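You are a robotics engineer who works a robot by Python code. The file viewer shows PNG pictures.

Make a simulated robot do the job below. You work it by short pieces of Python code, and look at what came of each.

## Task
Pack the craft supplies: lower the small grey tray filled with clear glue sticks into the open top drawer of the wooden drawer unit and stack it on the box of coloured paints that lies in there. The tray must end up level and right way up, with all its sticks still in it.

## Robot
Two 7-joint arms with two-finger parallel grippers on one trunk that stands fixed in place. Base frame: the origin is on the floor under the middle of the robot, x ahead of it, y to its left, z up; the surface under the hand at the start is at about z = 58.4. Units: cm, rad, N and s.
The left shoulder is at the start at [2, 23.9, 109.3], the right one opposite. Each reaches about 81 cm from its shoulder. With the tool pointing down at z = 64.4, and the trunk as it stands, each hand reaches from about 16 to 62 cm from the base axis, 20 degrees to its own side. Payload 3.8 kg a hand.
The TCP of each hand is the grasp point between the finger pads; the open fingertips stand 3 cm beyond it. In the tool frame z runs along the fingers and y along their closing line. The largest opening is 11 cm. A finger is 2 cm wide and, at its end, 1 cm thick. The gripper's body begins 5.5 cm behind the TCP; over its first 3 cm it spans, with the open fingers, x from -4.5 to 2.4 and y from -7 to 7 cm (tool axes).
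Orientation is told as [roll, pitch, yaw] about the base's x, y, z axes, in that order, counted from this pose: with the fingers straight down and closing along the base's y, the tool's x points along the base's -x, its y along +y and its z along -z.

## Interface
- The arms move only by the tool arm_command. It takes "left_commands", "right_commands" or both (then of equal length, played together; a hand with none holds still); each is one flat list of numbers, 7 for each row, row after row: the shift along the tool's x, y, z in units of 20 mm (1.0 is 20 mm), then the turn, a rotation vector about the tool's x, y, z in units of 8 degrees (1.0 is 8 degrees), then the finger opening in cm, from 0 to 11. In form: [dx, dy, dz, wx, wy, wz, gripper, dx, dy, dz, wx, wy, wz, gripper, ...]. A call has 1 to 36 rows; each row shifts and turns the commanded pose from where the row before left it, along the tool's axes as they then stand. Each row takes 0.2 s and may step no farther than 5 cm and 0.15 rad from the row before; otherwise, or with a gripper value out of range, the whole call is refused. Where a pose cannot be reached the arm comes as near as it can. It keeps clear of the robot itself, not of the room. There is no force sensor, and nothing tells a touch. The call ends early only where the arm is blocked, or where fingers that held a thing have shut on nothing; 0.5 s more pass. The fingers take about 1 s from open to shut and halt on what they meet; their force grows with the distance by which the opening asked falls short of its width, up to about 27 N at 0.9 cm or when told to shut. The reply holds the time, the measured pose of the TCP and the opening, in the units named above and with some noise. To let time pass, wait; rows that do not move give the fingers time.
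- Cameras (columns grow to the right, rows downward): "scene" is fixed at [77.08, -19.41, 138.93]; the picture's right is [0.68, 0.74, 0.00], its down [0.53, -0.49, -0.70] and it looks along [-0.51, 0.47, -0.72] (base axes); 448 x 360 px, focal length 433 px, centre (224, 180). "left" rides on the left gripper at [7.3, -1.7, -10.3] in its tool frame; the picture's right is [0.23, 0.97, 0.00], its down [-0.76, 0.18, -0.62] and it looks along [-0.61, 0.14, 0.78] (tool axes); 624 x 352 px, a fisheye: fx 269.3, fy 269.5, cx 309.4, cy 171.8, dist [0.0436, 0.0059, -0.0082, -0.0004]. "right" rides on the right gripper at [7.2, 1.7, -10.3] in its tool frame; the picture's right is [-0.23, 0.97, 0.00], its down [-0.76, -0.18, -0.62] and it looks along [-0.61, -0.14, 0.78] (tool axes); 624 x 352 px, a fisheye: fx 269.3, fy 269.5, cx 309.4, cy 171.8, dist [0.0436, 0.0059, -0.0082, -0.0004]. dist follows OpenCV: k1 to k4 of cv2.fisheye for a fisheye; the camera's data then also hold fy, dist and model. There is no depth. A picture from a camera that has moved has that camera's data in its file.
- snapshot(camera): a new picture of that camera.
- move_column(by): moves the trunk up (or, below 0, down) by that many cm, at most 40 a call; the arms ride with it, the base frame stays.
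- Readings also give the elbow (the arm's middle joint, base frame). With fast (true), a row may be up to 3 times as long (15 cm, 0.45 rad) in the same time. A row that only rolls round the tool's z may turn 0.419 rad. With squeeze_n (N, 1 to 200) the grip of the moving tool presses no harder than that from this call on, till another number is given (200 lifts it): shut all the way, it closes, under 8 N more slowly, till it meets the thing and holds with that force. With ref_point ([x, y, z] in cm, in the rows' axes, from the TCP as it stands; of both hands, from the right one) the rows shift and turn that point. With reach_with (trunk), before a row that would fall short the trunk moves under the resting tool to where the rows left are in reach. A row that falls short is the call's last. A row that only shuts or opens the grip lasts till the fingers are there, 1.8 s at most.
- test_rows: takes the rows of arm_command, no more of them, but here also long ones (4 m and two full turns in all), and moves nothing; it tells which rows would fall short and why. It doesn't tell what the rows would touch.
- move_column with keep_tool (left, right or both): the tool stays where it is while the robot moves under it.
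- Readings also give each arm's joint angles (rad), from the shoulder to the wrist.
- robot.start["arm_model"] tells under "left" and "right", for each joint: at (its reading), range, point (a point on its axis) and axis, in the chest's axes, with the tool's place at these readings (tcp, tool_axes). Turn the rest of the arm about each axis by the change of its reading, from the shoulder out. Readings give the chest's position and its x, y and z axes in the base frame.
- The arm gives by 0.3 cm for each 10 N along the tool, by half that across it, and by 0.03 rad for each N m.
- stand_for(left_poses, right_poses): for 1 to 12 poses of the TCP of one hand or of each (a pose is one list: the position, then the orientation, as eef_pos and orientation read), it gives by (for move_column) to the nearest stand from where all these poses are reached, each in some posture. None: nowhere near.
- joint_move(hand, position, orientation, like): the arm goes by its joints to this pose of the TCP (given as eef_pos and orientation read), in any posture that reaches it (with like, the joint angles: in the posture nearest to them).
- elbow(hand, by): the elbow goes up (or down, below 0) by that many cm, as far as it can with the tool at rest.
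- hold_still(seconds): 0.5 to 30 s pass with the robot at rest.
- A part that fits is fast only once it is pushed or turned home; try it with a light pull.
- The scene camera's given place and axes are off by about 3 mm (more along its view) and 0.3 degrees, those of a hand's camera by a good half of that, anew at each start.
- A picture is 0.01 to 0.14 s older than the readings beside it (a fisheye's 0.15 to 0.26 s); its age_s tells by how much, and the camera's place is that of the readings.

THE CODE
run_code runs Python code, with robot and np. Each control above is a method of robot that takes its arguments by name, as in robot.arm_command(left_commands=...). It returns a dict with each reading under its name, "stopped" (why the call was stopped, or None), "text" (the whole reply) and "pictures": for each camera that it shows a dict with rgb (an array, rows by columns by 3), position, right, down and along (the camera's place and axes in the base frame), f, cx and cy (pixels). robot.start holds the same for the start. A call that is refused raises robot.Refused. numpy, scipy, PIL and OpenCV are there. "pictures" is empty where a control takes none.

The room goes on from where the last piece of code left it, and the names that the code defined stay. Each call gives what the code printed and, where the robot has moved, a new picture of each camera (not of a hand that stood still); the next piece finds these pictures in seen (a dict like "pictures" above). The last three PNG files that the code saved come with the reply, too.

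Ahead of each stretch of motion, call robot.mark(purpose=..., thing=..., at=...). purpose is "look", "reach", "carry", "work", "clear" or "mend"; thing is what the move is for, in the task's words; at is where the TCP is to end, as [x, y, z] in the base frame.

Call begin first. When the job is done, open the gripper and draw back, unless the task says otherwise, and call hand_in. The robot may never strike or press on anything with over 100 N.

Request:
begin()

```text
The code runs in /workdir/runs/start0.
clock: 0.0
left_eef_pos: [40.38, 44.9, 102.22]
left_orientation: [0.0, 0.001, 0.004]
left_grip_width: 11.01
left_joint angles: [-0.44, 2.061, 0.442, 1.705, 2.002, -1.471, 0.326]
left_elbow: [11.36, 51.52, 122.95]
right_eef_pos: [42.19, 0.42, 98.62]
right_orientation: [0.0, 0.0, -0.001]
right_grip_width: 10.99
right_joint angles: [1.567, 0.194, -1.307, 1.587, -1.569, 1.834, -1.749]
right_elbow: [34.23, -27.07, 110.05]
trunk travel left (down, up): [-18.9, 38.1]
chest position: [0.06, -0.05, 109.31]
chest axes: [[1.0, 0.0, 0.0], [0.0, 1.0, 0.0], [0.0, 0.0, 1.0]]
at 0 s; pictures: scene, right, left
```

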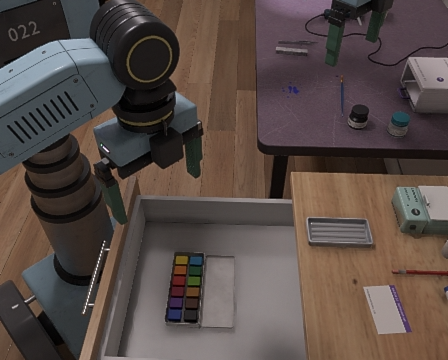

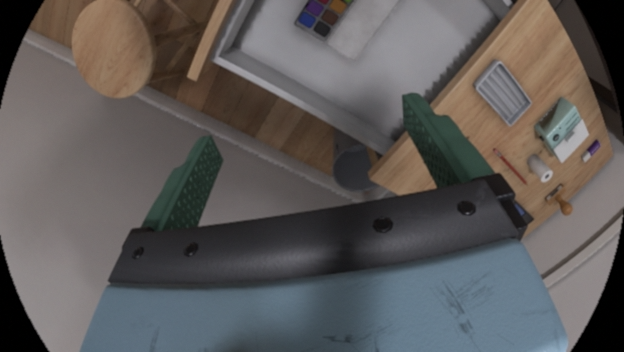

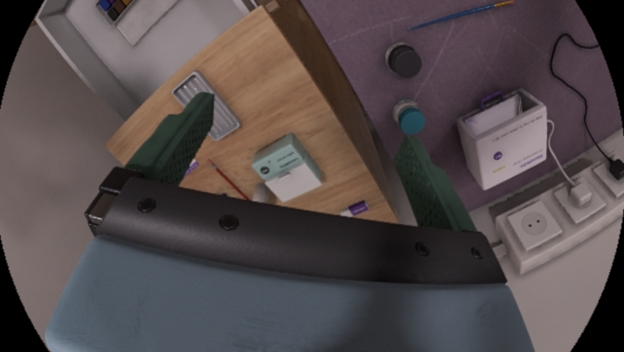

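```python
from PIL import Image
import cv2, json
S=robot.start
print(S.keys())
for k,p in S['pictures'].items():
    print(k,{a:b for a,b in p.items() if a!='rgb'})
    Image.fromarray(p['rgb']).resize((p['rgb'].shape[1]*3,p['rgb'].shape[0]*3),Image.LANCZOS).save(k+'.png')
print(S['arm_model'])
```

```text
dict_keys(['stopped', 'text', 'clock', 'left_eef_pos', 'left_orientation', 'left_grip_width', 'left_joint angles', 'left_elbow', 'right_eef_pos', 'right_orientation', 'right_grip_width', 'right_joint angles', 'right_elbow', 'trunk travel left (down, up)', 'chest position', 'chest axes', 'pictures', 'arm_model'])
scene {'position': array([ 77.08, -19.41, 138.93]), 'right': array([0.6779, 0.7352, 0.    ]), 'down': array([ 0.5284, -0.4873, -0.6952]), 'along': array([-0.5111,  0.4713, -0.7188]), 'f': 433.3, 'cx': 224.0, 'cy': 180.0, 'age_s': 0.11}
right {'position': array([ 34.83,   2.13, 109.07]), 'right': array([ 2.274e-01,  9.738e-01, -9.000e-04]), 'down': array([ 0.7616, -0.1772,  0.6234]), 'along': array([ 0.6068, -0.1425, -0.7819]), 'f': 269.3, 'cx': 309.4, 'cy': 171.8, 'fy': 269.5, 'dist': array([ 0.0436,  0.0059, -0.0082, -0.0004]), 'model': 'fisheye', 'age_s': 0.242}
left {'position': array([ 33.12,  43.02, 112.35]), 'right': array([-0.2285,  0.9735, -0.    ]), 'down': array([0.7603, 0.1785, 0.6245]), 'along': array([ 0.608 ,  0.1427, -0.781 ]), 'f': 269.3, 'cx': 309.4, 'cy': 171.8, 'fy': 269.5, 'dist': array([ 0.0436,  0.0059, -0.0082, -0.0004]), 'model': 'fisheye', 'age_s': 0.186}
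{'left': {'at': [-0.43982, 2.06071, 0.44244, 1.70519, 2.00189, -1.47079, 0.3262], 'range': [[-1.15192, 2.96706], [-0.40143, 2.56563], [-2.56563, 2.56563], [0.03491, 2.51327], [-2.86234, 2.86234], [-2.00713, 2.00713], [-3.00197, 3.00197]], 'point': [[2.0, 16.98, 0.0], [2.0, 23.88, 0.0], [3.94, 32.42, 4.12], [11.35, 51.73, 13.6], [21.31, 51.21, 13.88], [40.39, 44.78, 11.86], [40.39, 44.78, 6.36]], 'axis': [[0.0, -1.0, 0.0], [0.9048, 0.0, -0.4258], [-0.2003, -0.8824, -0.4257], [0.0478, 0.4252, -0.9038], [-0.9429, 0.3179, 0.0996], [-0.3195, -0.9476, -0.0004], [-0.0004, -0.0003, 1.0]], 'slides': [False, False, False, False, False, False, False], 'tcp': [40.4, 44.79, -7.14], 'tool_axes': [[-1.0, -0.001, -0.0004], [-0.001, 1.0, 0.0003], [0.0004, 0.0003, -1.0]]}, 'right': {'at': [1.56783, 0.19338, -1.30708, 1.5872, -1.5694, 1.83417, -1.74795], 'range': [[-1.15192, 2.96706], [-0.40143, 2.56563], [-2.56563, 2.56563], [0.03491, 2.51327], [-2.86234, 2.86234], [-2.00713, 2.00713], [-3.00197, 3.00197]], 'point': [[2.0, -16.98, 0.0], [2.0, -23.88, 0.0], [11.49, -25.74, -0.03], [34.19, -27.27, 0.68], [38.72, -18.74, 3.16], [42.17, 0.49, 8.43], [42.17, 0.49, 2.93]], 'axis': [[0.0, -1.0, 0.0], [-0.0029, 0.0, -1.0], [0.9814, -0.1921, -0.0028], [-0.0473, -0.2559, 0.9656], [0.1702, 0.9504, 0.2602], [-0.9843, 0.1763, -0.0001], [0.0, -0.0001, -1.0]], 'slides': [False, False, False, False, False, False, False], 'tcp': [42.17, 0.49, -10.57], 'tool_axes': [[-1.0, 0.0, 0.0], [0.0, 1.0, -0.0001], [0.0, -0.0001, -1.0]]}}
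at 0 s; pictures: scene.png, right.png, left.png
```

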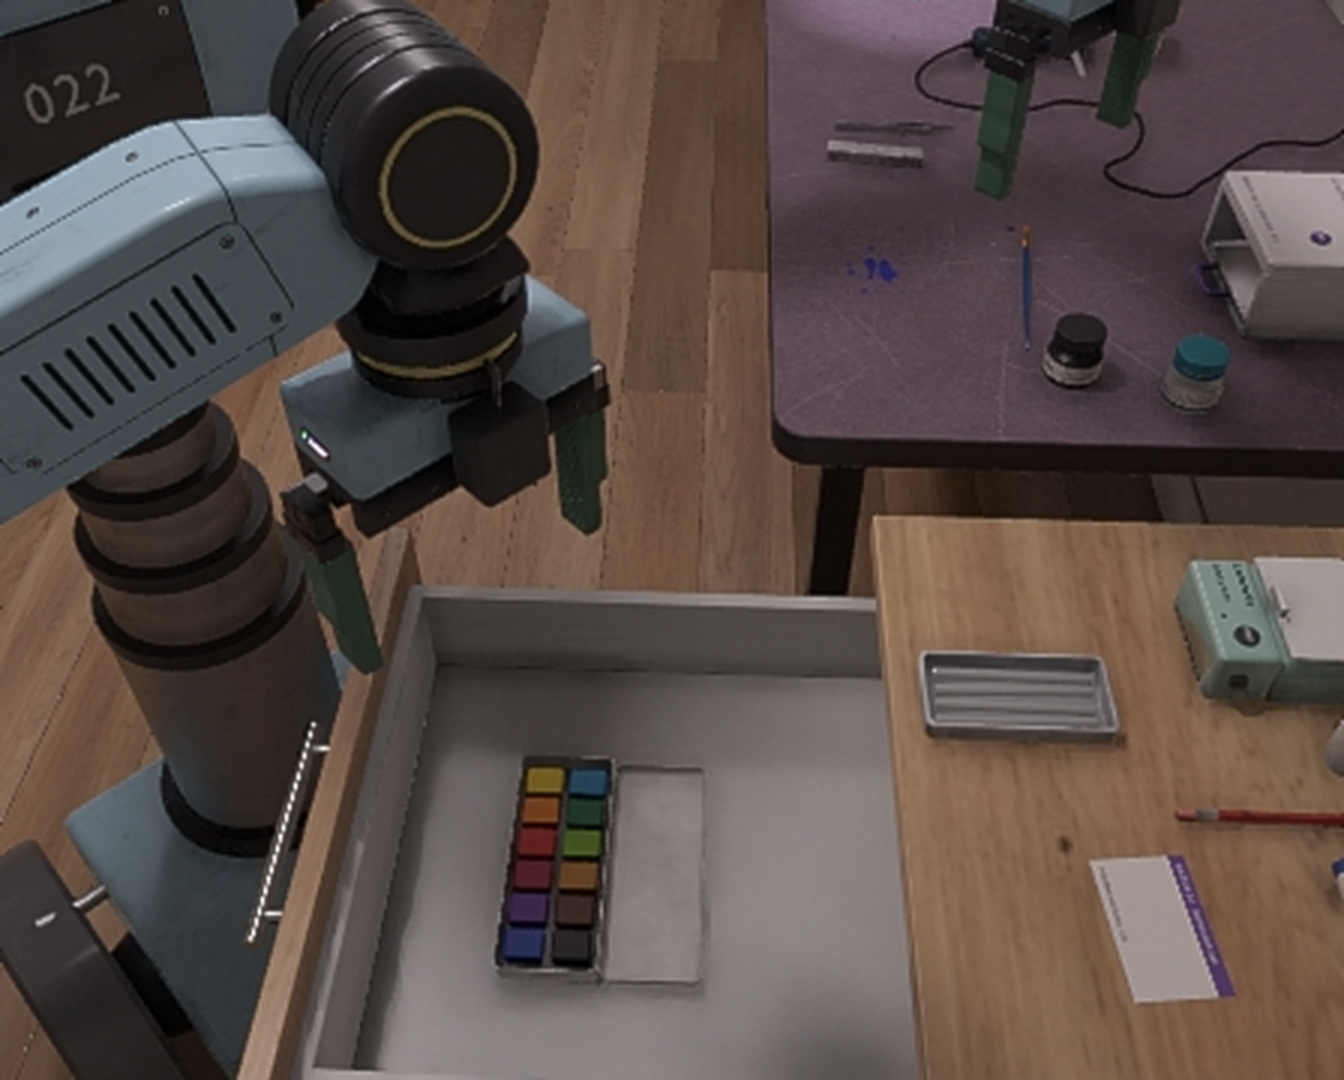

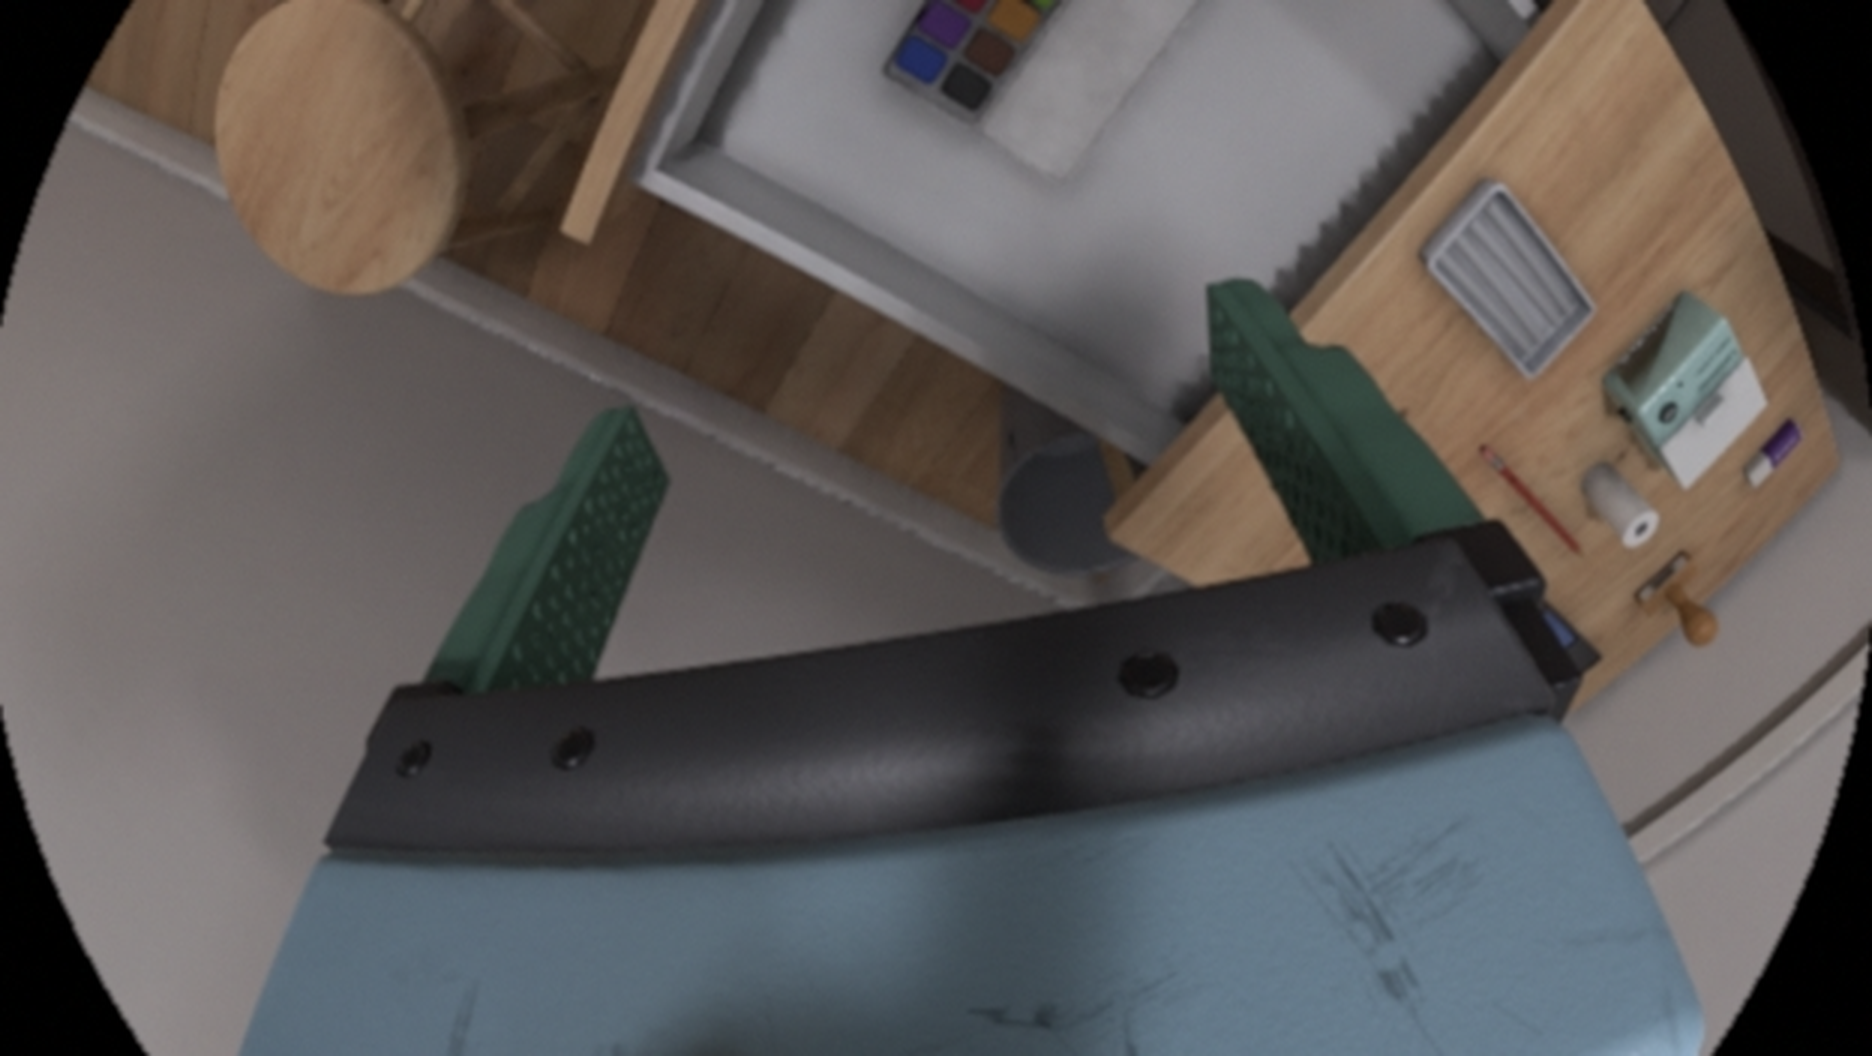

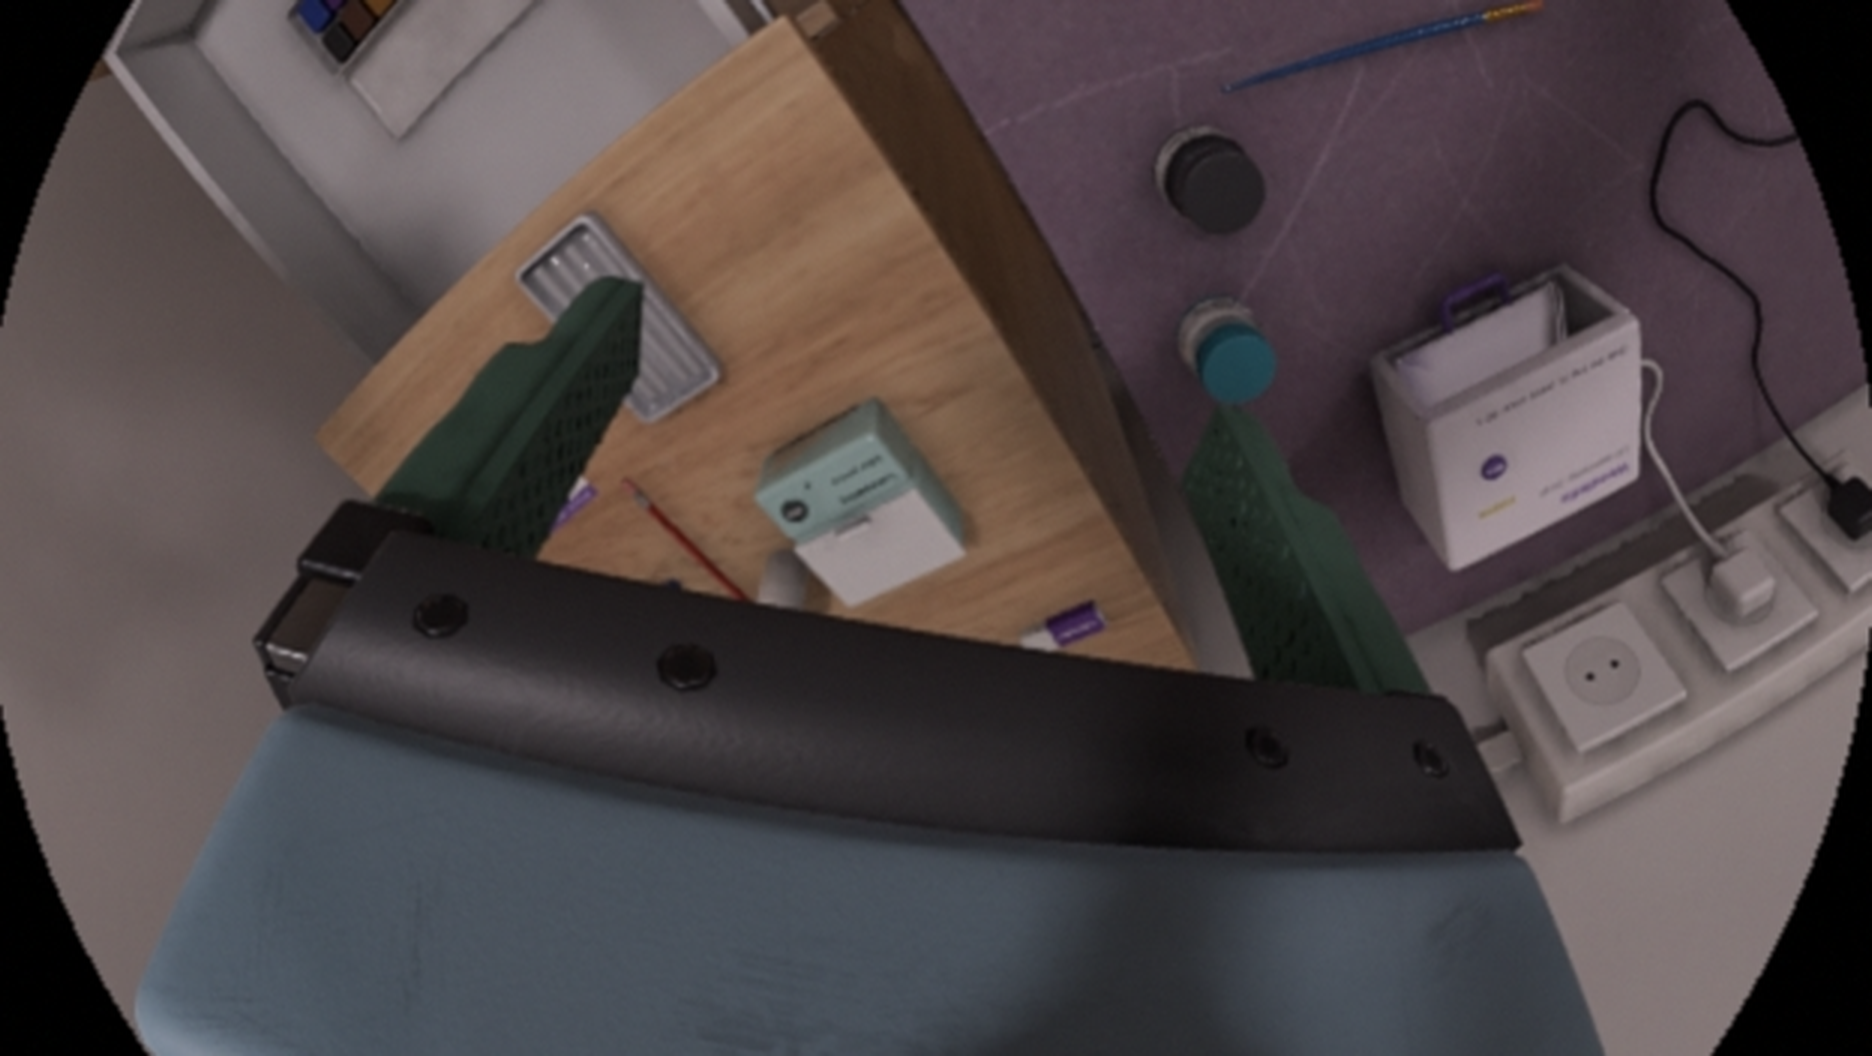

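```python
from scipy.spatial.transform import Rotation as Rot
from scipy.optimize import least_squares
from PIL import ImageDraw
def ray(p,u,v):
    if p.get('model')=='fisheye':
        K=np.array([[p['f'],0,p['cx']],[0,p['fy'],p['cy']],[0,0,1.]])
        xd=(u-p['cx'])/p['f']; yd=(v-p['cy'])/p['fy']; td=np.hypot(xd,yd); t=td; k=p['dist']
        for _ in range(30):
            t=t-(t*(1+k[0]*t**2+k[1]*t**4+k[2]*t**6+k[3]*t**8)-td)/(1+3*k[0]*t**2+5*k[1]*t**4+7*k[2]*t**6+9*k[3]*t**8)
        s=np.sin(t)/max(td,1e-9); c=np.array([xd*s,yd*s,np.cos(t)])
    else:
        c=np.array([(u-p['cx'])/p['f'],(v-p['cy'])/p['f'],1])
    d=c[0]*p['right']+c[1]*p['down']+c[2]*p['along']
    return np.array(p['position'],float),d/np.linalg.norm(d)
def proj(p,X):
    d=np.array(X,float)-p['position']; x,y,z=d@p['right'],d@p['down'],d@p['along']
    if p.get('model')=='fisheye':
        r=np.hypot(x,y); t=np.arctan2(r,z); k=p['dist']
        td=t*(1+k[0]*t**2+k[1]*t**4+k[2]*t**6+k[3]*t**8)
        return np.stack([p['cx']+p['f']*td*x/r,p['cy']+p['fy']*td*y/r],-1)
    return np.stack([p['cx']+p['f']*x/z,p['cy']+p['f']*y/z],-1)
def onz(p,u,v,z):
    o,d=ray(p,u,v); return o+d*(z-o[2])/d[2]
def tri(obs):
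    A=np.zeros((3,3));b=np.zeros(3);R=[]
    for p,u,v in obs:
        o,d=ray(p,u,v);M=np.eye(3)-np.outer(d,d);A+=M;b+=M@o;R.append((o,M))
    X=np.linalg.solve(A,b)
    return X.round(2),[round(float(np.linalg.norm(M@(X-o))),2) for o,M in R]
def avg(cam,n=8):
    ps=[robot.snapshot(camera=cam)['pictures'][cam] for _ in range(n)]
    p=dict(ps[0]); p['rgb']=np.mean([q['rgb'].astype(float) for q in ps],0).round().astype(np.uint8)
    for k in ['position','right','down','along']: p[k]=np.mean([q[k] for q in ps],0)
    return p
def zoom(p,box,name,s=10,gain=1.3,pts=None,lines=None):
    x0,y0,x1,y1=box
    im=Image.fromarray(np.clip(p['rgb'].astype(float)*gain,0,255).astype(np.uint8)).crop(box).resize(((x1-x0)*s,(y1-y0)*s),Image.BICUBIC)
    d=ImageDraw.Draw(im)
    st=10 if s>=6 else 20
    for x in range((x0//st+1)*st,x1,st):
        X=(x-x0+.5)*s; d.line([X,0,X,8],fill='yellow'); d.text((X+2,8),str(x),fill='yellow')
    for y in range((y0//st+1)*st,y1,st):
        Y=(y-y0+.5)*s; d.line([0,Y,8,Y],fill='yellow'); d.text((10,Y-4),str(y),fill='yellow')
    if pts is not None:
        for X in pts:
            u,v=proj(p,X); U=(u-x0+.5)*s;V=(v-y0+.5)*s; d.ellipse([U-2,V-2,U+2,V+2],fill='red')
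    if lines is not None:
        for a,b in lines:
            uv=proj(p,np.linspace(a,b,12)); d.line([((u-x0+.5)*s,(v-y0+.5)*s) for u,v in uv],fill='cyan')
    im.save(name)
P={c:avg(c) for c in ['scene','right','left']}
zoom(P['scene'],(285,195,395,270),'a.png',12)
zoom(P['right'],(455,45,555,140),'b.png',11)
zoom(P['left'],(155,55,255,150),'c.png',11)
```

```text
at 0 s; pictures: a.png, b.png, c.png
```

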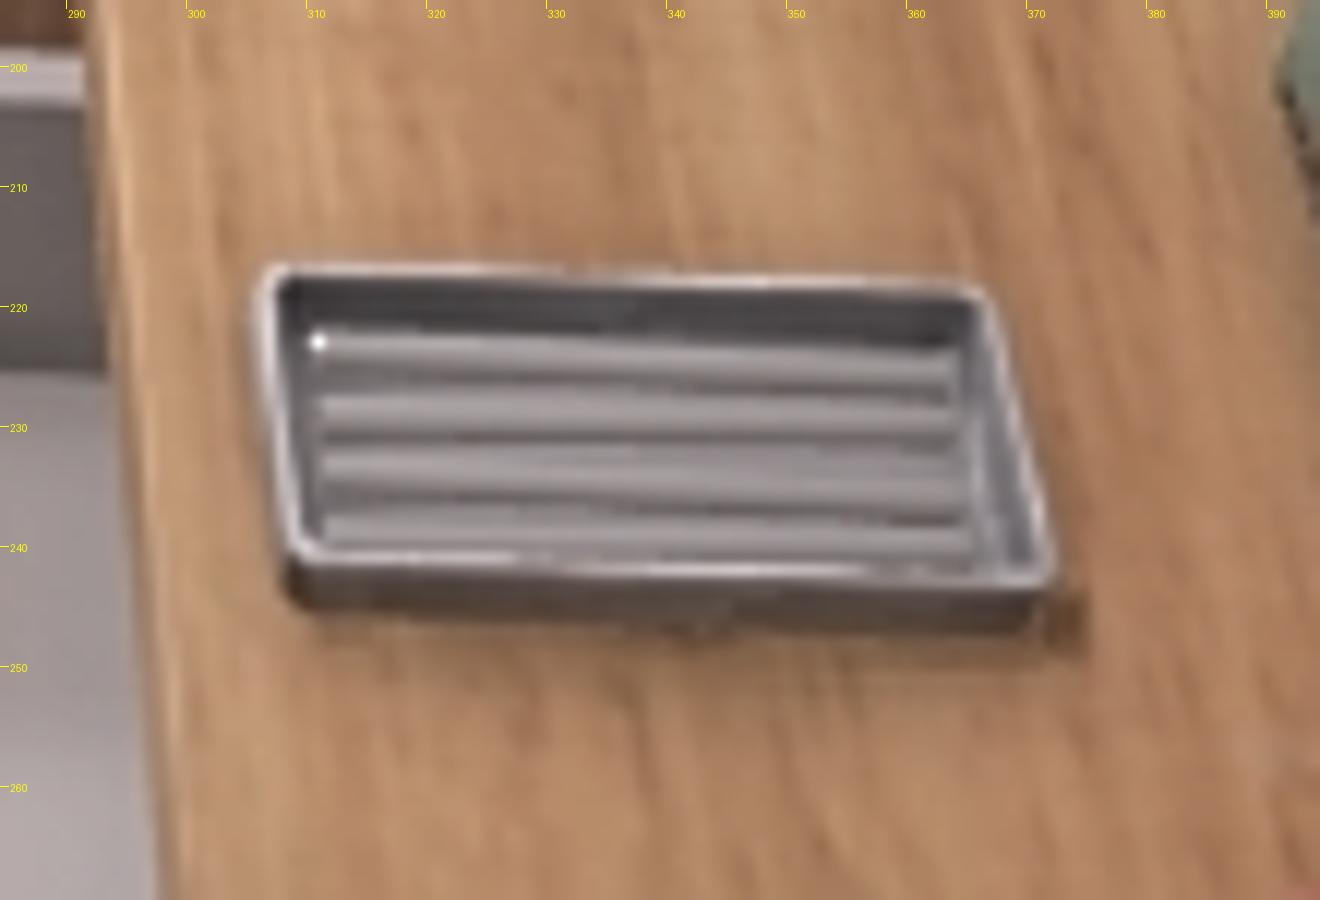

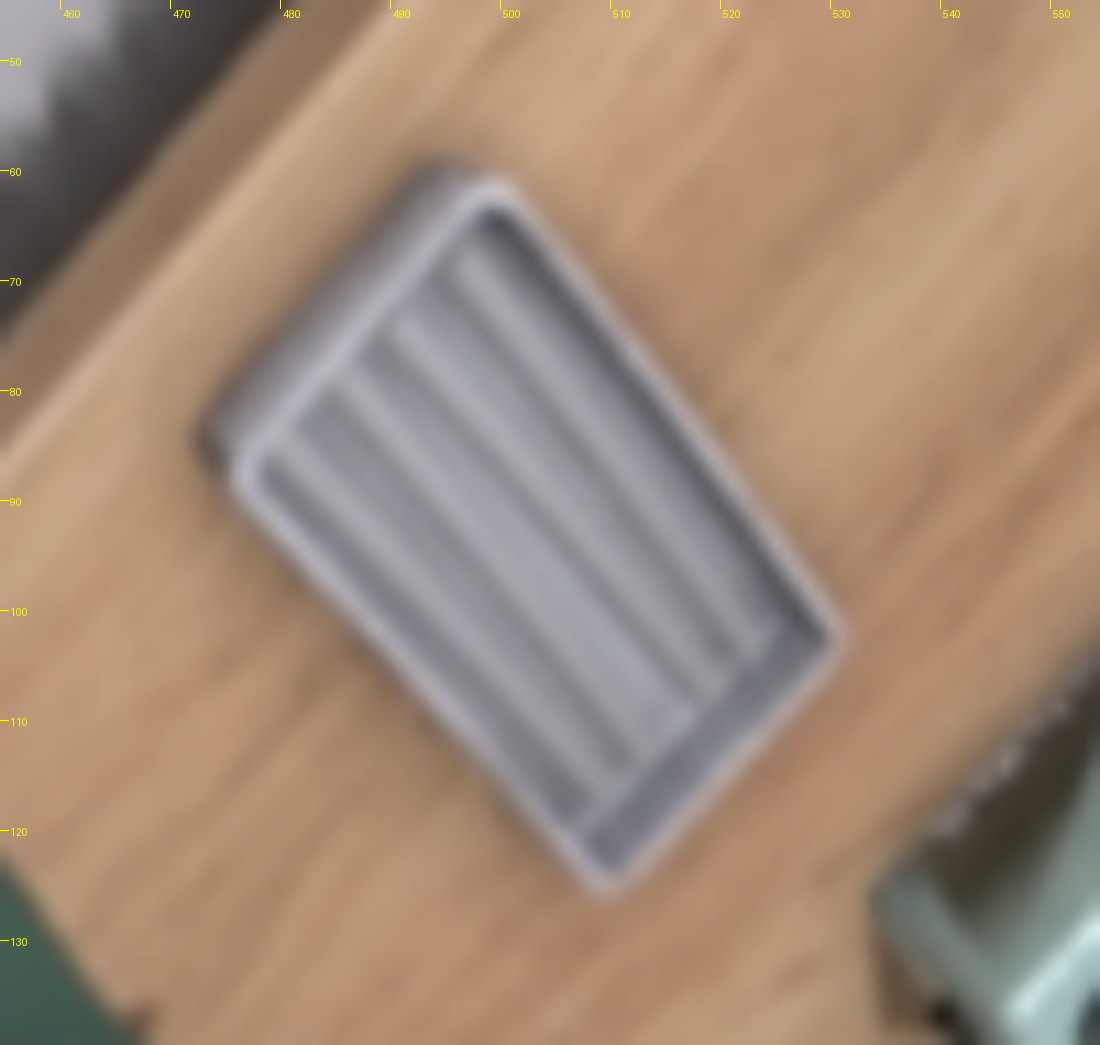

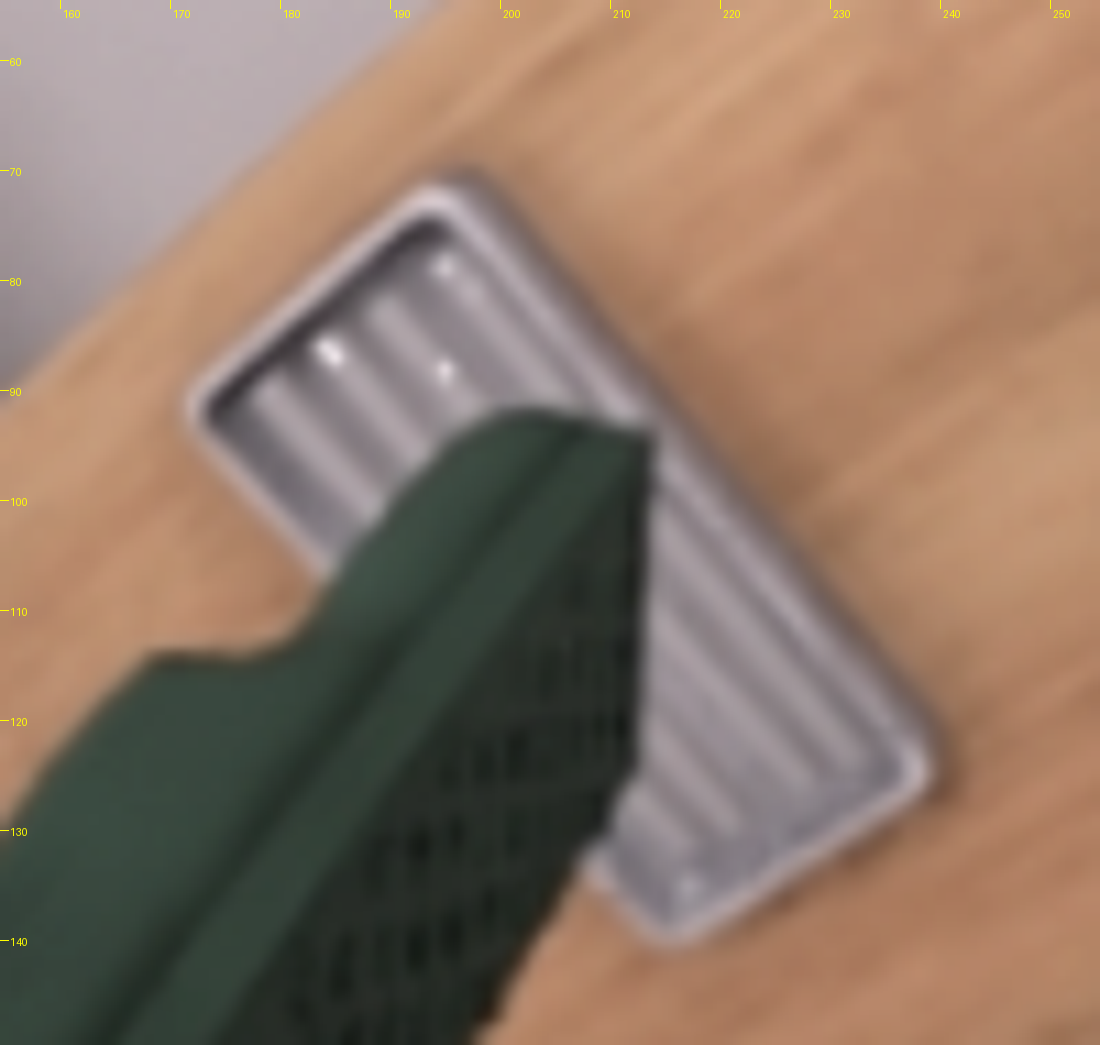

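```python
sc,rc,lc=P['scene'],P['right'],P['left']
T={'A':[(306.2,216.6),(499.2,60.3),(194.2,71.2)],
'B':[(366.5,218.3),(531.5,102.3),(239.3,125)],
'C':[(372.3,243),(509.5,126.3),(215,140.7)],
'D':[(308.8,240.7),(475.5,87.8),(171.3,91.5)]}
TT={}
for k,o in T.items():
    obs=[(p,*uv) for p,uv in zip((sc,rc,lc),o)]
    TT[k]=tri(obs)[0]
    print(k,tri(obs),tri(obs[1:]),tri(obs[:2]))
for a,b in ['AB','DC','AD','BC']:
    d=TT[b]-TT[a]; print(a,b,np.linalg.norm(d),np.degrees(np.arctan2(d[1],d[0])))
print(np.mean(list(TT.values()),0))
zoom(sc,(150,240,250,340),'a.png',11)
zoom(rc,(285,0,405,70),'b.png',11)
zoom(lc,(85,0,190,60),'c.png',12)
```

```text
A (array([48.38, 28.44, 73.22]), [0.31, 0.16, 0.17]) (array([48.28, 28.29, 73.2 ]), [0.02, 0.02]) (array([48.42, 28.75, 72.88]), [0.19, 0.19])
B (array([56.58, 36.64, 73.25]), [0.34, 0.18, 0.22]) (array([56.39, 36.46, 73.32]), [0.04, 0.04]) (array([56.68, 37.13, 72.84]), [0.16, 0.16])
C (array([60.73, 32.48, 73.25]), [0.33, 0.11, 0.24]) (array([60.59, 32.32, 73.25]), [0.05, 0.05]) (array([60.86, 32.75, 73.05]), [0.19, 0.19])
D (array([52.47, 24.37, 73.2 ]), [0.26, 0.15, 0.13]) (array([52.42, 24.24, 73.13]), [0.01, 0.01]) (array([52.53, 24.52, 73.03]), [0.19, 0.19])
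A B 11.596590016034883 45.000000000000014
D C 11.575931927927009 44.47500755013153
A D 5.7700433273936484 -44.85956944906272
B C 5.876061606212108 -45.068947956506015
[54.54   30.4825 73.23  ]
at 0 s; pictures: a.png, b.png, c.png
```

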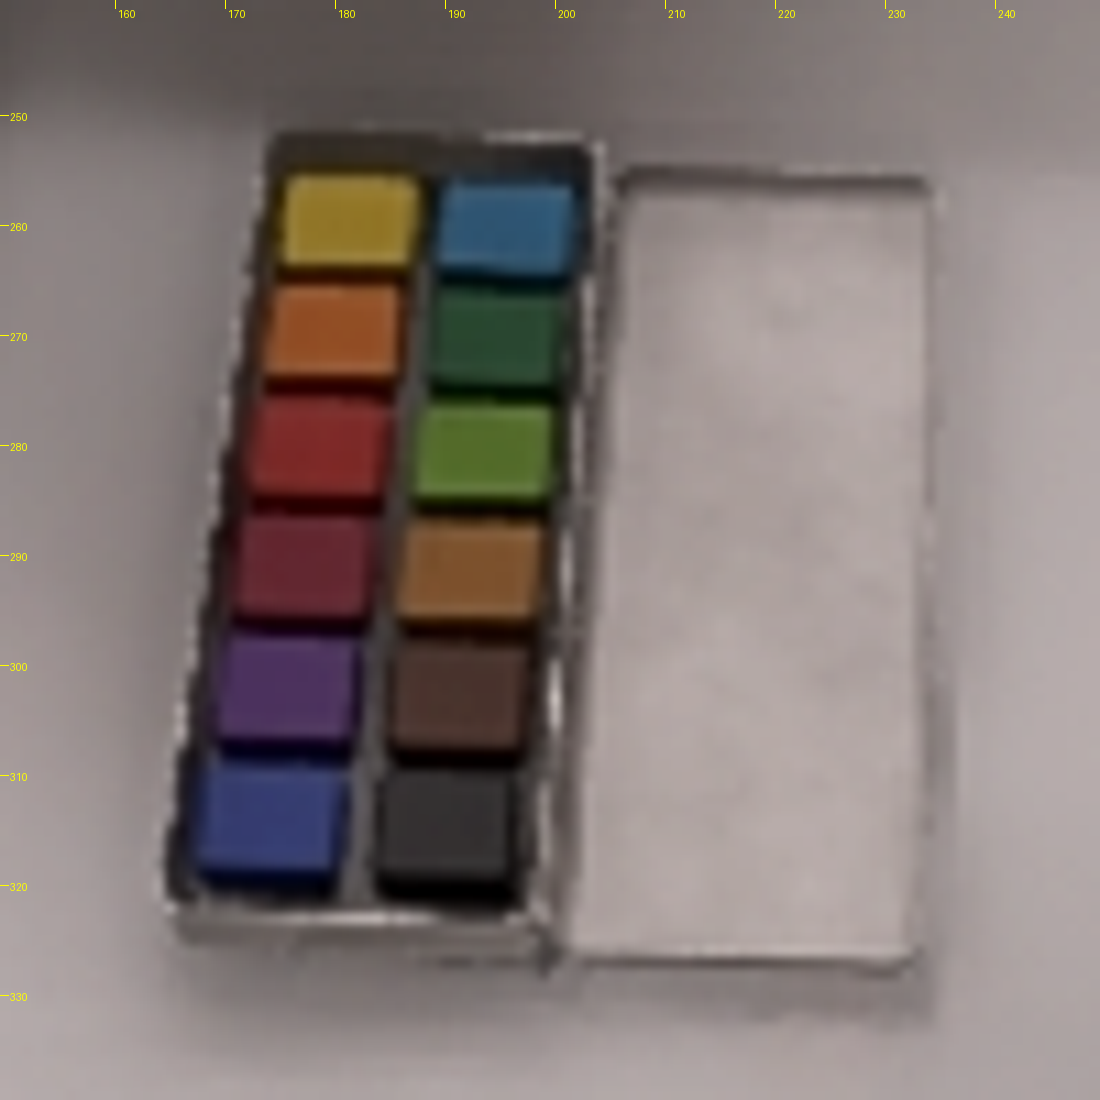

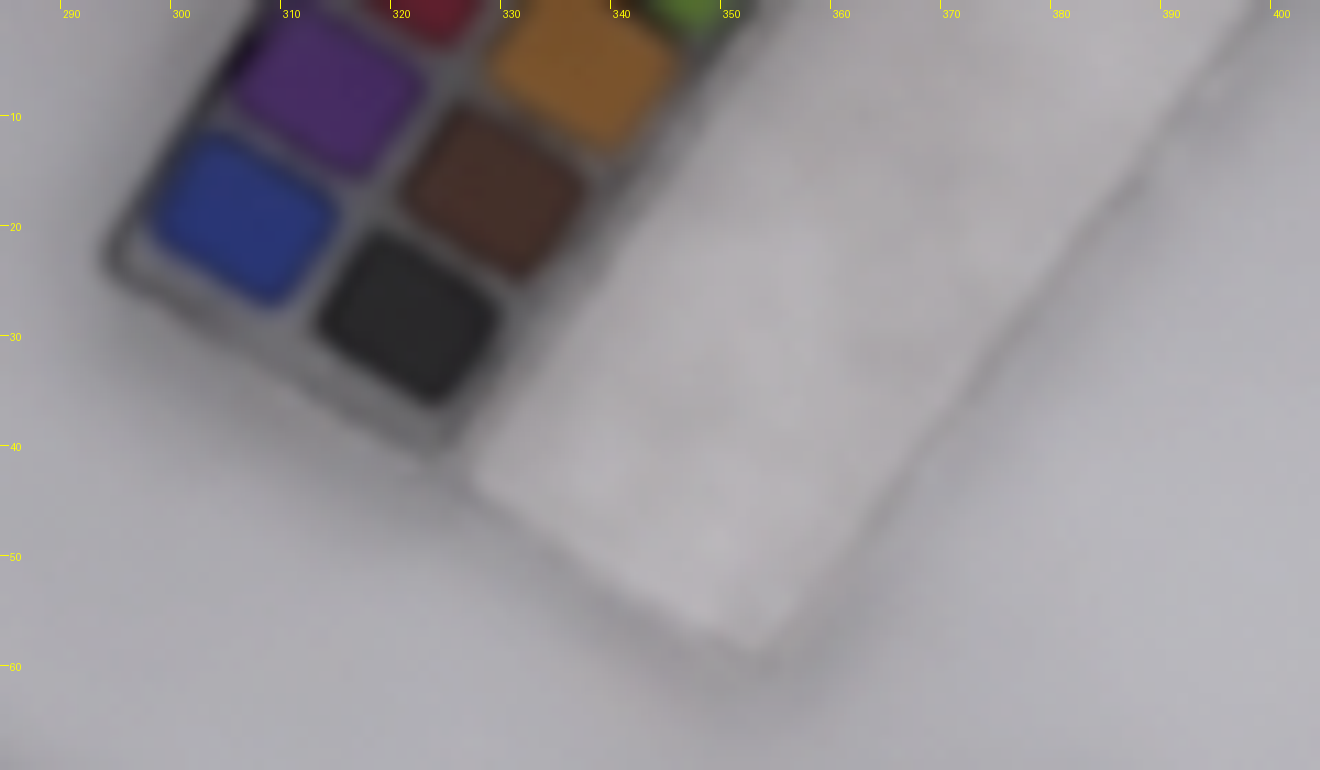

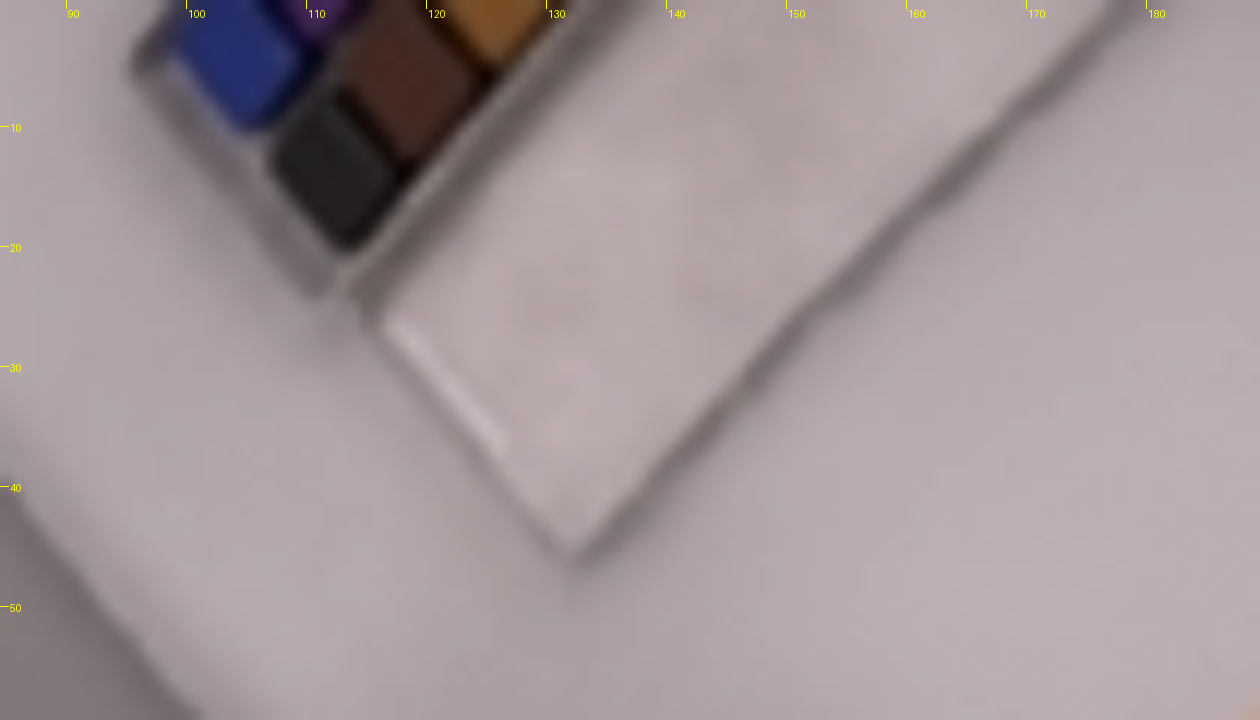

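```python
Q={'blue':[(174.2,314),(306.6,19.5),(104,4.3)],
'black':[(190.2,314.3),(321.7,28.4),(112.3,14)],
'brown':[(191.4,302.8),(329.3,17.2),(118.3,6)],
'rimL':[(164.5,322.3),(293.5,23.8),(95,5.3)],
'rimR':[(198.7,323.2),(324.5,42),(111.5,24.8)],
'lid':[(232.5,326.5),(353.5,60),(132.5,46.6)]}
for k,o in Q.items():
    obs=[(p,*uv) for p,uv in zip((sc,rc,lc),o)]
    print(k,tri(obs),tri(obs[1:]),tri(obs[:2]))
f=lambda x,y:((x+.5)/3-.5,(y+.5)/3-.5)
print('top corner',tri([(sc,*f(874,517)),(lc,*f(787,17))]))
print('top far corner',tri([(rc,*f(1112,535)),(lc,*f(317,438))]))
print('brush tip',tri([(sc,*f(1176,816)),(rc,*f(1483,449)),(lc,*f(626,481))]))
print('knot',tri([(sc,*f(1064,845)),(rc,*f(1402,414))]))
print('drawer rim corner',tri([(sc,*f(303,1078)),(rc,*f(640,183)),(lc,*f(106,58))]))
print('drawer floor corner',tri([(rc,*f(703,140)),(lc,*f(196,36))]))
for z in (59.3,59.7,60):
    print(z,[onz(sc,*uv,z).round(2) for uv in [(173.7,251.3),(203.8,251.8),(198.7,323.2),(164.5,322.3)]])
for uv in [(437,665),(880,678),(355,1068)]: print(onz(sc,*f(*uv),58.4))
for uv in [(424,598),(876,611),(313,1068)]: print(onz(sc,*f(*uv),67))
for uv in [(409,533),(240,1078)]: print(onz(sc,*f(*uv),69))
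for uv in [(874,517),(921,1078)]: print(onz(sc,*f(*uv),71.5))
```

```text
blue (array([40.54,  0.5 , 59.18]), [0.32, 0.29, 0.05]) (array([40.47,  0.28, 58.98]), [0.1, 0.1]) (array([40.51,  0.54, 58.97]), [0.29, 0.29])
black (array([42.7 ,  2.76, 59.12]), [0.34, 0.3, 0.05]) (array([42.65,  2.52, 58.88]), [0.09, 0.09]) (array([42.69,  2.81, 58.93]), [0.32, 0.32])
brown (array([40.97,  4.48, 59.21]), [0.36, 0.29, 0.08]) (array([40.89,  4.25, 59.  ]), [0.07, 0.07]) (array([40.97,  4.55, 58.99]), [0.32, 0.32])
rimL (array([40.7 , -1.95, 59.36]), [0.28, 0.23, 0.07]) (array([40.63, -2.12, 59.25]), [0.08, 0.08]) (array([40.68, -1.91, 59.14]), [0.25, 0.25])
rimR (array([45.2,  2.7, 59.3]), [0.45, 0.27, 0.2]) (array([45.07,  2.48, 59.22]), [0.01, 0.01]) (array([45.26,  2.8 , 58.99]), [0.35, 0.35])
lid (array([49.98,  7.43, 58.29]), [0.32, 0.32, 0.06]) (array([49.99,  7.2 , 57.99]), [0.12, 0.12]) (array([49.95,  7.48, 58.12]), [0.31, 0.31])
top corner (array([37.25, 37.17, 71.57]), [0.16, 0.16])
top far corner (array([68.21,  5.93, 71.21]), [0.01, 0.01])
brush tip (array([66.35, 30.84, 71.96]), [0.24, 0.06, 0.19])
knot (array([63.  , 24.82, 71.29]), [0.14, 0.14])
drawer rim corner (array([ 41.84, -15.32,  66.27]), [0.33, 0.4, 0.15])
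drawer floor corner (array([ 42.11, -14.58,  56.67]), [0.17, 0.17])
59.3 [array([29.02,  9.81, 59.3 ]), array([33.62, 14.61, 59.3 ]), array([45.51,  3.03, 59.3 ]), array([40.87, -1.73, 59.3 ])]
59.7 [array([29.26,  9.67, 59.7 ]), array([33.84, 14.44, 59.7 ]), array([45.67,  2.92, 59.7 ]), array([41.05, -1.82, 59.7 ])]
60 [array([29.44,  9.56, 60.  ]), array([34.  , 14.31, 60.  ]), array([45.79,  2.83, 60.  ]), array([41.19, -1.88, 60.  ])]
[17.20233707 10.47277814 58.4       ]
[41.75362777 35.18881107 58.4       ]
[ 39.84151653 -11.85424933  58.4       ]
[17.7738104  10.26328369 67.        ]
[41.24223584 33.84261744 67.        ]
[ 42.24383512 -14.3687024   67.        ]
[13.26618409 12.39621676 69.        ]
[ 41.02871457 -17.66555177  69.        ]
[37.34263325 37.3237301  71.5       ]
[66.12215161  8.0887881  71.5       ]
at 0 s; pictures: none, as the robot has not moved
```

```python
from scipy.interpolate import PchipInterpolator
R0=np.diag([-1.,1,-1])
def Rof(o): return Rot.from_euler('xyz',o).as_matrix()@R0
def rows_from(p,R,poses):
    out=[];p=np.array(p,float)
    for q,Rq,g in poses:
        out+=list(R.T@(q-p)/2)+list(Rot.from_matrix(R.T@Rq).as_rotvec()/np.radians(8))+[float(g)]
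        p,R=q,Rq
    return [float(x) for x in out]
def ease(n): 
    t=np.arange(1,n+1)/n; return t*t*(3-2*t)
def bez(C,s):
    C=np.array(C,float)
    while len(C)>1: C=C[:-1]*(1-s)+C[1:]*s
    return C[0]
def path(C,n):  # control points: x,y,z,yaw(deg),grip
    out=[]
    for s in ease(n):
        c=bez(C,s); out.append((c[:3],Rof([0,0,np.radians(c[3])]),min(11,max(0,c[4]))))
    return out
pl,Rl=np.array(S['left_eef_pos']),Rof(S['left_orientation'])
pr,Rr=np.array(S['right_eef_pos']),Rof(S['right_orientation'])
def W(x,y,z,yaw,g=8): return (np.array([x,y,z],float),Rof([0,0,np.radians(yaw)]),g)
way=[W(54.45,30.35,81,45),W(54.45,30.35,74.9,45),W(54.45,30.35,78,45),W(45,20,78,10),W(37,6.1,72,-45),W(37,6.1,62.6,-45),W(37,6.1,78,-45)]
print(robot.test_rows(left_commands=rows_from(pl,Rl,way))['text'])
wr=[W(32,-20,98.6,0,11)]*len(way)
print(robot.test_rows(left_commands=rows_from(pl,Rl,way),right_commands=rows_from(pr,Rr,wr))['text'])
print(robot.stand_for(left_poses=[[54.45,30.35,74.9,0,0,.785],[37,6.1,62.6,0,0,-.785]])['text'])
```

```text
left hand would fall short: row 1, 2, 3, 4, 5, 6, 7 (row 1: joint 1, 2 at its end (1 is at the shoulder); short by 3.4 cm and 0.087 rad; another posture of the arm reaches the last pose; with reach_with the robot looks for a place from which the rows are in reach)
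left hand would fall short: row 1, 2, 3, 4, 5, 6, 7 (row 1: joint 1, 2 at its end (1 is at the shoulder); short by 3.4 cm and 0.087 rad; another posture of the arm reaches the last pose; with reach_with the robot looks for a place from which the rows are in reach)
by: -10.0
at 0 s; pictures: scene
```

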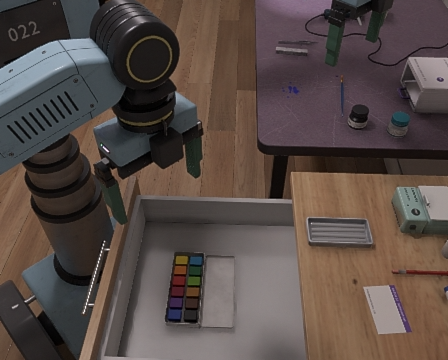

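```python
AM=S['arm_model']
def fk(hand,q,cz=109.31):
    m=AM[hand]; R=np.eye(3); t=np.zeros(3); pts=[];ax=[]
    for i in range(7):
        p=np.array(m['point'][i]);a=np.array(m['axis'][i]);a=a/np.linalg.norm(a)
        pts.append(R@p+t);ax.append(R@a)
        Ri=Rot.from_rotvec(a*(q[i]-m['at'][i])).as_matrix()
        t=R@(p-Ri@p)+t; R=R@Ri
    c=np.array([0,0,cz])
    return R@np.array(m['tcp'])+t+c, R@np.array(m['tool_axes']).T, np.array(pts)+c,np.array(ax)
def ik(hand,p,R,q0,cz=109.31,w=0.02):
    rg=np.array(AM[hand]['range'])
    def f(q):
        a,b,_,_=fk(hand,q,cz)
        return np.r_[a-p,30*Rot.from_matrix(b@R.T).as_rotvec(),w*(q-q0)]
    r=least_squares(f,np.clip(q0,rg[:,0]+1e-3,rg[:,1]-1e-3),bounds=(rg[:,0],rg[:,1]),max_nfev=60)
    return r.x,np.linalg.norm(r.fun[:6])
np.set_printoptions(precision=2,suppress=True,linewidth=170)
ql=np.array(AM['left']['at']); rg=np.array(AM['left']['range'])
rng=np.random.default_rng(0)
for nm,wp,cz in [('start',(pl,Rl),109.31),('grasp',way[1],109.31),('grasp-10',way[1],99.31),('place',way[5],109.31),('place-10',way[5],99.31)]:
    print(nm); sols=[]
    for i in range(22):
        q0=ql if i==0 else rng.uniform(rg[:,0],rg[:,1])
        q,e=ik('left',wp[0],wp[1],q0,cz)
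        if e<.05: sols.append(q)
    for q in sorted(sols,key=lambda q:q[0]):
        print('  ',q,'elbow',fk('left',q,cz)[2][3],'margin',round(min((q-rg[:,0]).min(),(rg[:,1]-q).min()),2))
```

```text
start
   [-0.51  2.    0.57  1.7  -1.2   1.54 -2.79] elbow [ 11.47  52.52 121.07] margin 0.21
   [-0.44  2.06  0.44  1.7   2.   -1.47  0.33] elbow [ 11.33  51.74 122.9 ] margin 0.51
   [-0.36  2.16  0.27  1.7  -1.04  1.37 -2.87] elbow [ 11.3   50.19 125.72] margin 0.13
   [-0.34  2.23  0.19  1.7   2.17 -1.31  0.23] elbow [ 11.41  49.09 127.31] margin 0.34
   [ 1.39  1.25 -0.97  1.7  -1.57  2.01 -2.7 ] elbow [ 14.69  53.65 108.67] margin 0.0
   [ 1.39  1.25 -0.97  1.7   1.57 -2.01  0.44] elbow [ 14.69  53.65 108.68] margin 0.0
   [ 1.39  1.25 -0.97  1.7   1.57 -2.01  0.44] elbow [ 14.69  53.65 108.68] margin 0.0
   [ 1.39  1.25 -0.97  1.7   1.57 -2.01  0.44] elbow [ 14.69  53.65 108.68] margin 0.0
   [ 1.51 -0.25  1.12  1.7   1.57  2.01  1.71] elbow [ 33.92  18.54 108.65] margin 0.0
   [ 1.91 -0.33  1.62  1.7   1.24  1.59  1.78] elbow [ 31.69  16.31 119.75] margin 0.07
   [ 2.17 -0.27  1.94  1.7  -2.13 -1.34 -1.25] elbow [ 28.83  17.79 126.37] margin 0.13
   [ 2.49 -0.06  2.37  1.7  -2.59 -1.05 -0.94] elbow [ 23.16  23.95 133.81] margin 0.2
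   [ 2.54 -0.01  2.43  1.7   0.45  1.02  2.28] elbow [ 22.05  25.47 134.67] margin 0.13
grasp
   [ 0.72  0.14 -0.01  1.16  0.12 -1.89  0.73] elbow [25.33 28.51 87.34] margin 0.12
   [ 0.88  0.53 -0.75  1.16  0.87 -1.67  1.14] elbow [25.68 38.43 92.71] margin 0.33
   [ 0.95  0.58 -0.9   1.16 -2.15  1.61 -1.96] elbow [26.01 39.61 94.35] margin 0.4
   [ 1.01  0.61 -1.03  1.16  1.08 -1.55  1.22] elbow [26.34 40.38 95.76] margin 0.45
   [ 1.05  0.63 -1.11  1.16  1.14 -1.52  1.23] elbow [26.55 40.76 96.65] margin 0.49
   [ 1.42  0.66 -1.83  1.16 -1.54  1.2  -1.84] elbow [ 28.79  41.42 104.56] margin 0.73
   [ 1.49 -0.4   1.97  1.16 -1.68 -1.15  0.03] elbow [ 32.56  13.79 105.78] margin 0.0
   [ 1.54  0.63 -2.06  1.16 -1.38  1.1  -1.85] elbow [ 29.6   40.64 106.97] margin 0.51
   [ 1.62  0.58 -2.24  1.16  1.91 -1.01  1.26] elbow [ 30.32  39.56 108.98] margin 0.32
grasp-10
   [ 0.97 -0.25  0.61  1.29 -0.7  -2.01  0.25] elbow [29.49 17.67 83.38] margin 0.0
   [ 0.97 -0.25  0.61  1.29 -0.7  -2.01  0.25] elbow [29.49 17.67 83.38] margin 0.0
   [ 1.05  0.61 -0.81  1.29  1.02 -1.84  1.23] elbow [27.09 40.51 87.39] margin 0.16
   [ 1.17  0.68 -1.04  1.29 -1.95  1.73 -1.86] elbow [27.19 42.1  90.27] margin 0.28
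   [ 1.56  0.73 -1.73  1.29  1.61 -1.41  1.34] elbow [27.9  43.29 98.6 ] margin 0.6
   [ 1.71  0.7  -2.    1.29  1.78 -1.28  1.32] elbow [ 28.33  42.53 101.88] margin 0.56
   [ 1.81  0.66 -2.18  1.29  1.9  -1.19  1.3 ] elbow [ 28.66  41.64 103.99] margin 0.39
   [ 1.83  0.64 -2.23  1.29  1.93 -1.17  1.29] elbow [ 28.76  41.33 104.57] margin 0.34
   [ 1.86  0.63 -2.28  1.29 -1.16  1.14 -1.87] elbow [ 28.87  40.93 105.23] margin 0.28
   [ 1.9  -0.32  2.38  1.29 -2.14 -1.05  0.11] elbow [ 32.22  15.62 107.46] margin 0.08
place
   [ 0.09 -0.4  -0.13  1.57 -0.39 -1.71 -0.66] elbow [ 7.51 10.92 80.16] margin 0.0
   [ 0.12 -0.26 -0.28  1.57 -0.22 -1.76 -0.51] elbow [ 8.48 14.72 78.94] margin 0.14
   [ 0.24  0.01 -0.59  1.57  0.14 -1.77 -0.19] elbow [12.19 22.55 78.61] margin 0.24
   [ 0.4   0.19 -0.85  1.57  0.42 -1.7   0.06] elbow [16.26 27.63 80.49] margin 0.31
   [ 0.47  0.24 -0.97  1.57  0.52 -1.65  0.15] elbow [17.99 29.2  81.67] margin 0.35
   [ 0.82  0.37 -1.47  1.57 -2.27  1.41 -2.7 ] elbow [25.06 32.68 88.37] margin 0.3
   [ 1.    0.36 -1.71  1.57  1.01 -1.26  0.55] elbow [28.01 32.61 92.13] margin 0.74
   [ 1.26  0.28 -2.07  1.57 -1.93  1.01 -2.46] elbow [31.69 30.42 98.19] margin 0.5
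   [ 1.42  0.17 -2.32  1.57 -1.78  0.81 -2.38] elbow [ 33.49  27.17 102.54] margin 0.25
   [ 1.56  0.   -2.57  1.57 -1.59  0.58 -2.34] elbow [ 34.22  22.31 106.58] margin 0.0
place-10
   [ 0.46  0.16 -0.76  1.81  0.47 -2.01  0.1 ] elbow [18.15 26.97 71.42] margin 0.0
   [ 0.87  0.4  -1.29  1.81  0.94 -1.68  0.49] elbow [26.06 33.9  80.1 ] margin 0.33
   [ 1.11  0.43 -1.58  1.81  1.12 -1.47  0.61] elbow [29.34 34.71 85.77] margin 0.53
   [ 1.32  0.41 -1.84  1.81 -1.89  1.28 -2.45] elbow [31.61 33.99 90.98] margin 0.55
   [ 1.5   0.34 -2.06  1.81  1.37 -1.1   0.75] elbow [33.09 32.17 95.73] margin 0.51
   [ 1.51  0.34 -2.06  1.81  1.37 -1.09  0.75] elbow [33.13 32.09 95.88] margin 0.5
   [ 1.87 -0.   -2.57  1.81 -1.38  0.56 -2.39] elbow [ 33.51  22.24 106.54] margin 0.0
at 0 s; pictures: none, as the robot has not moved
```

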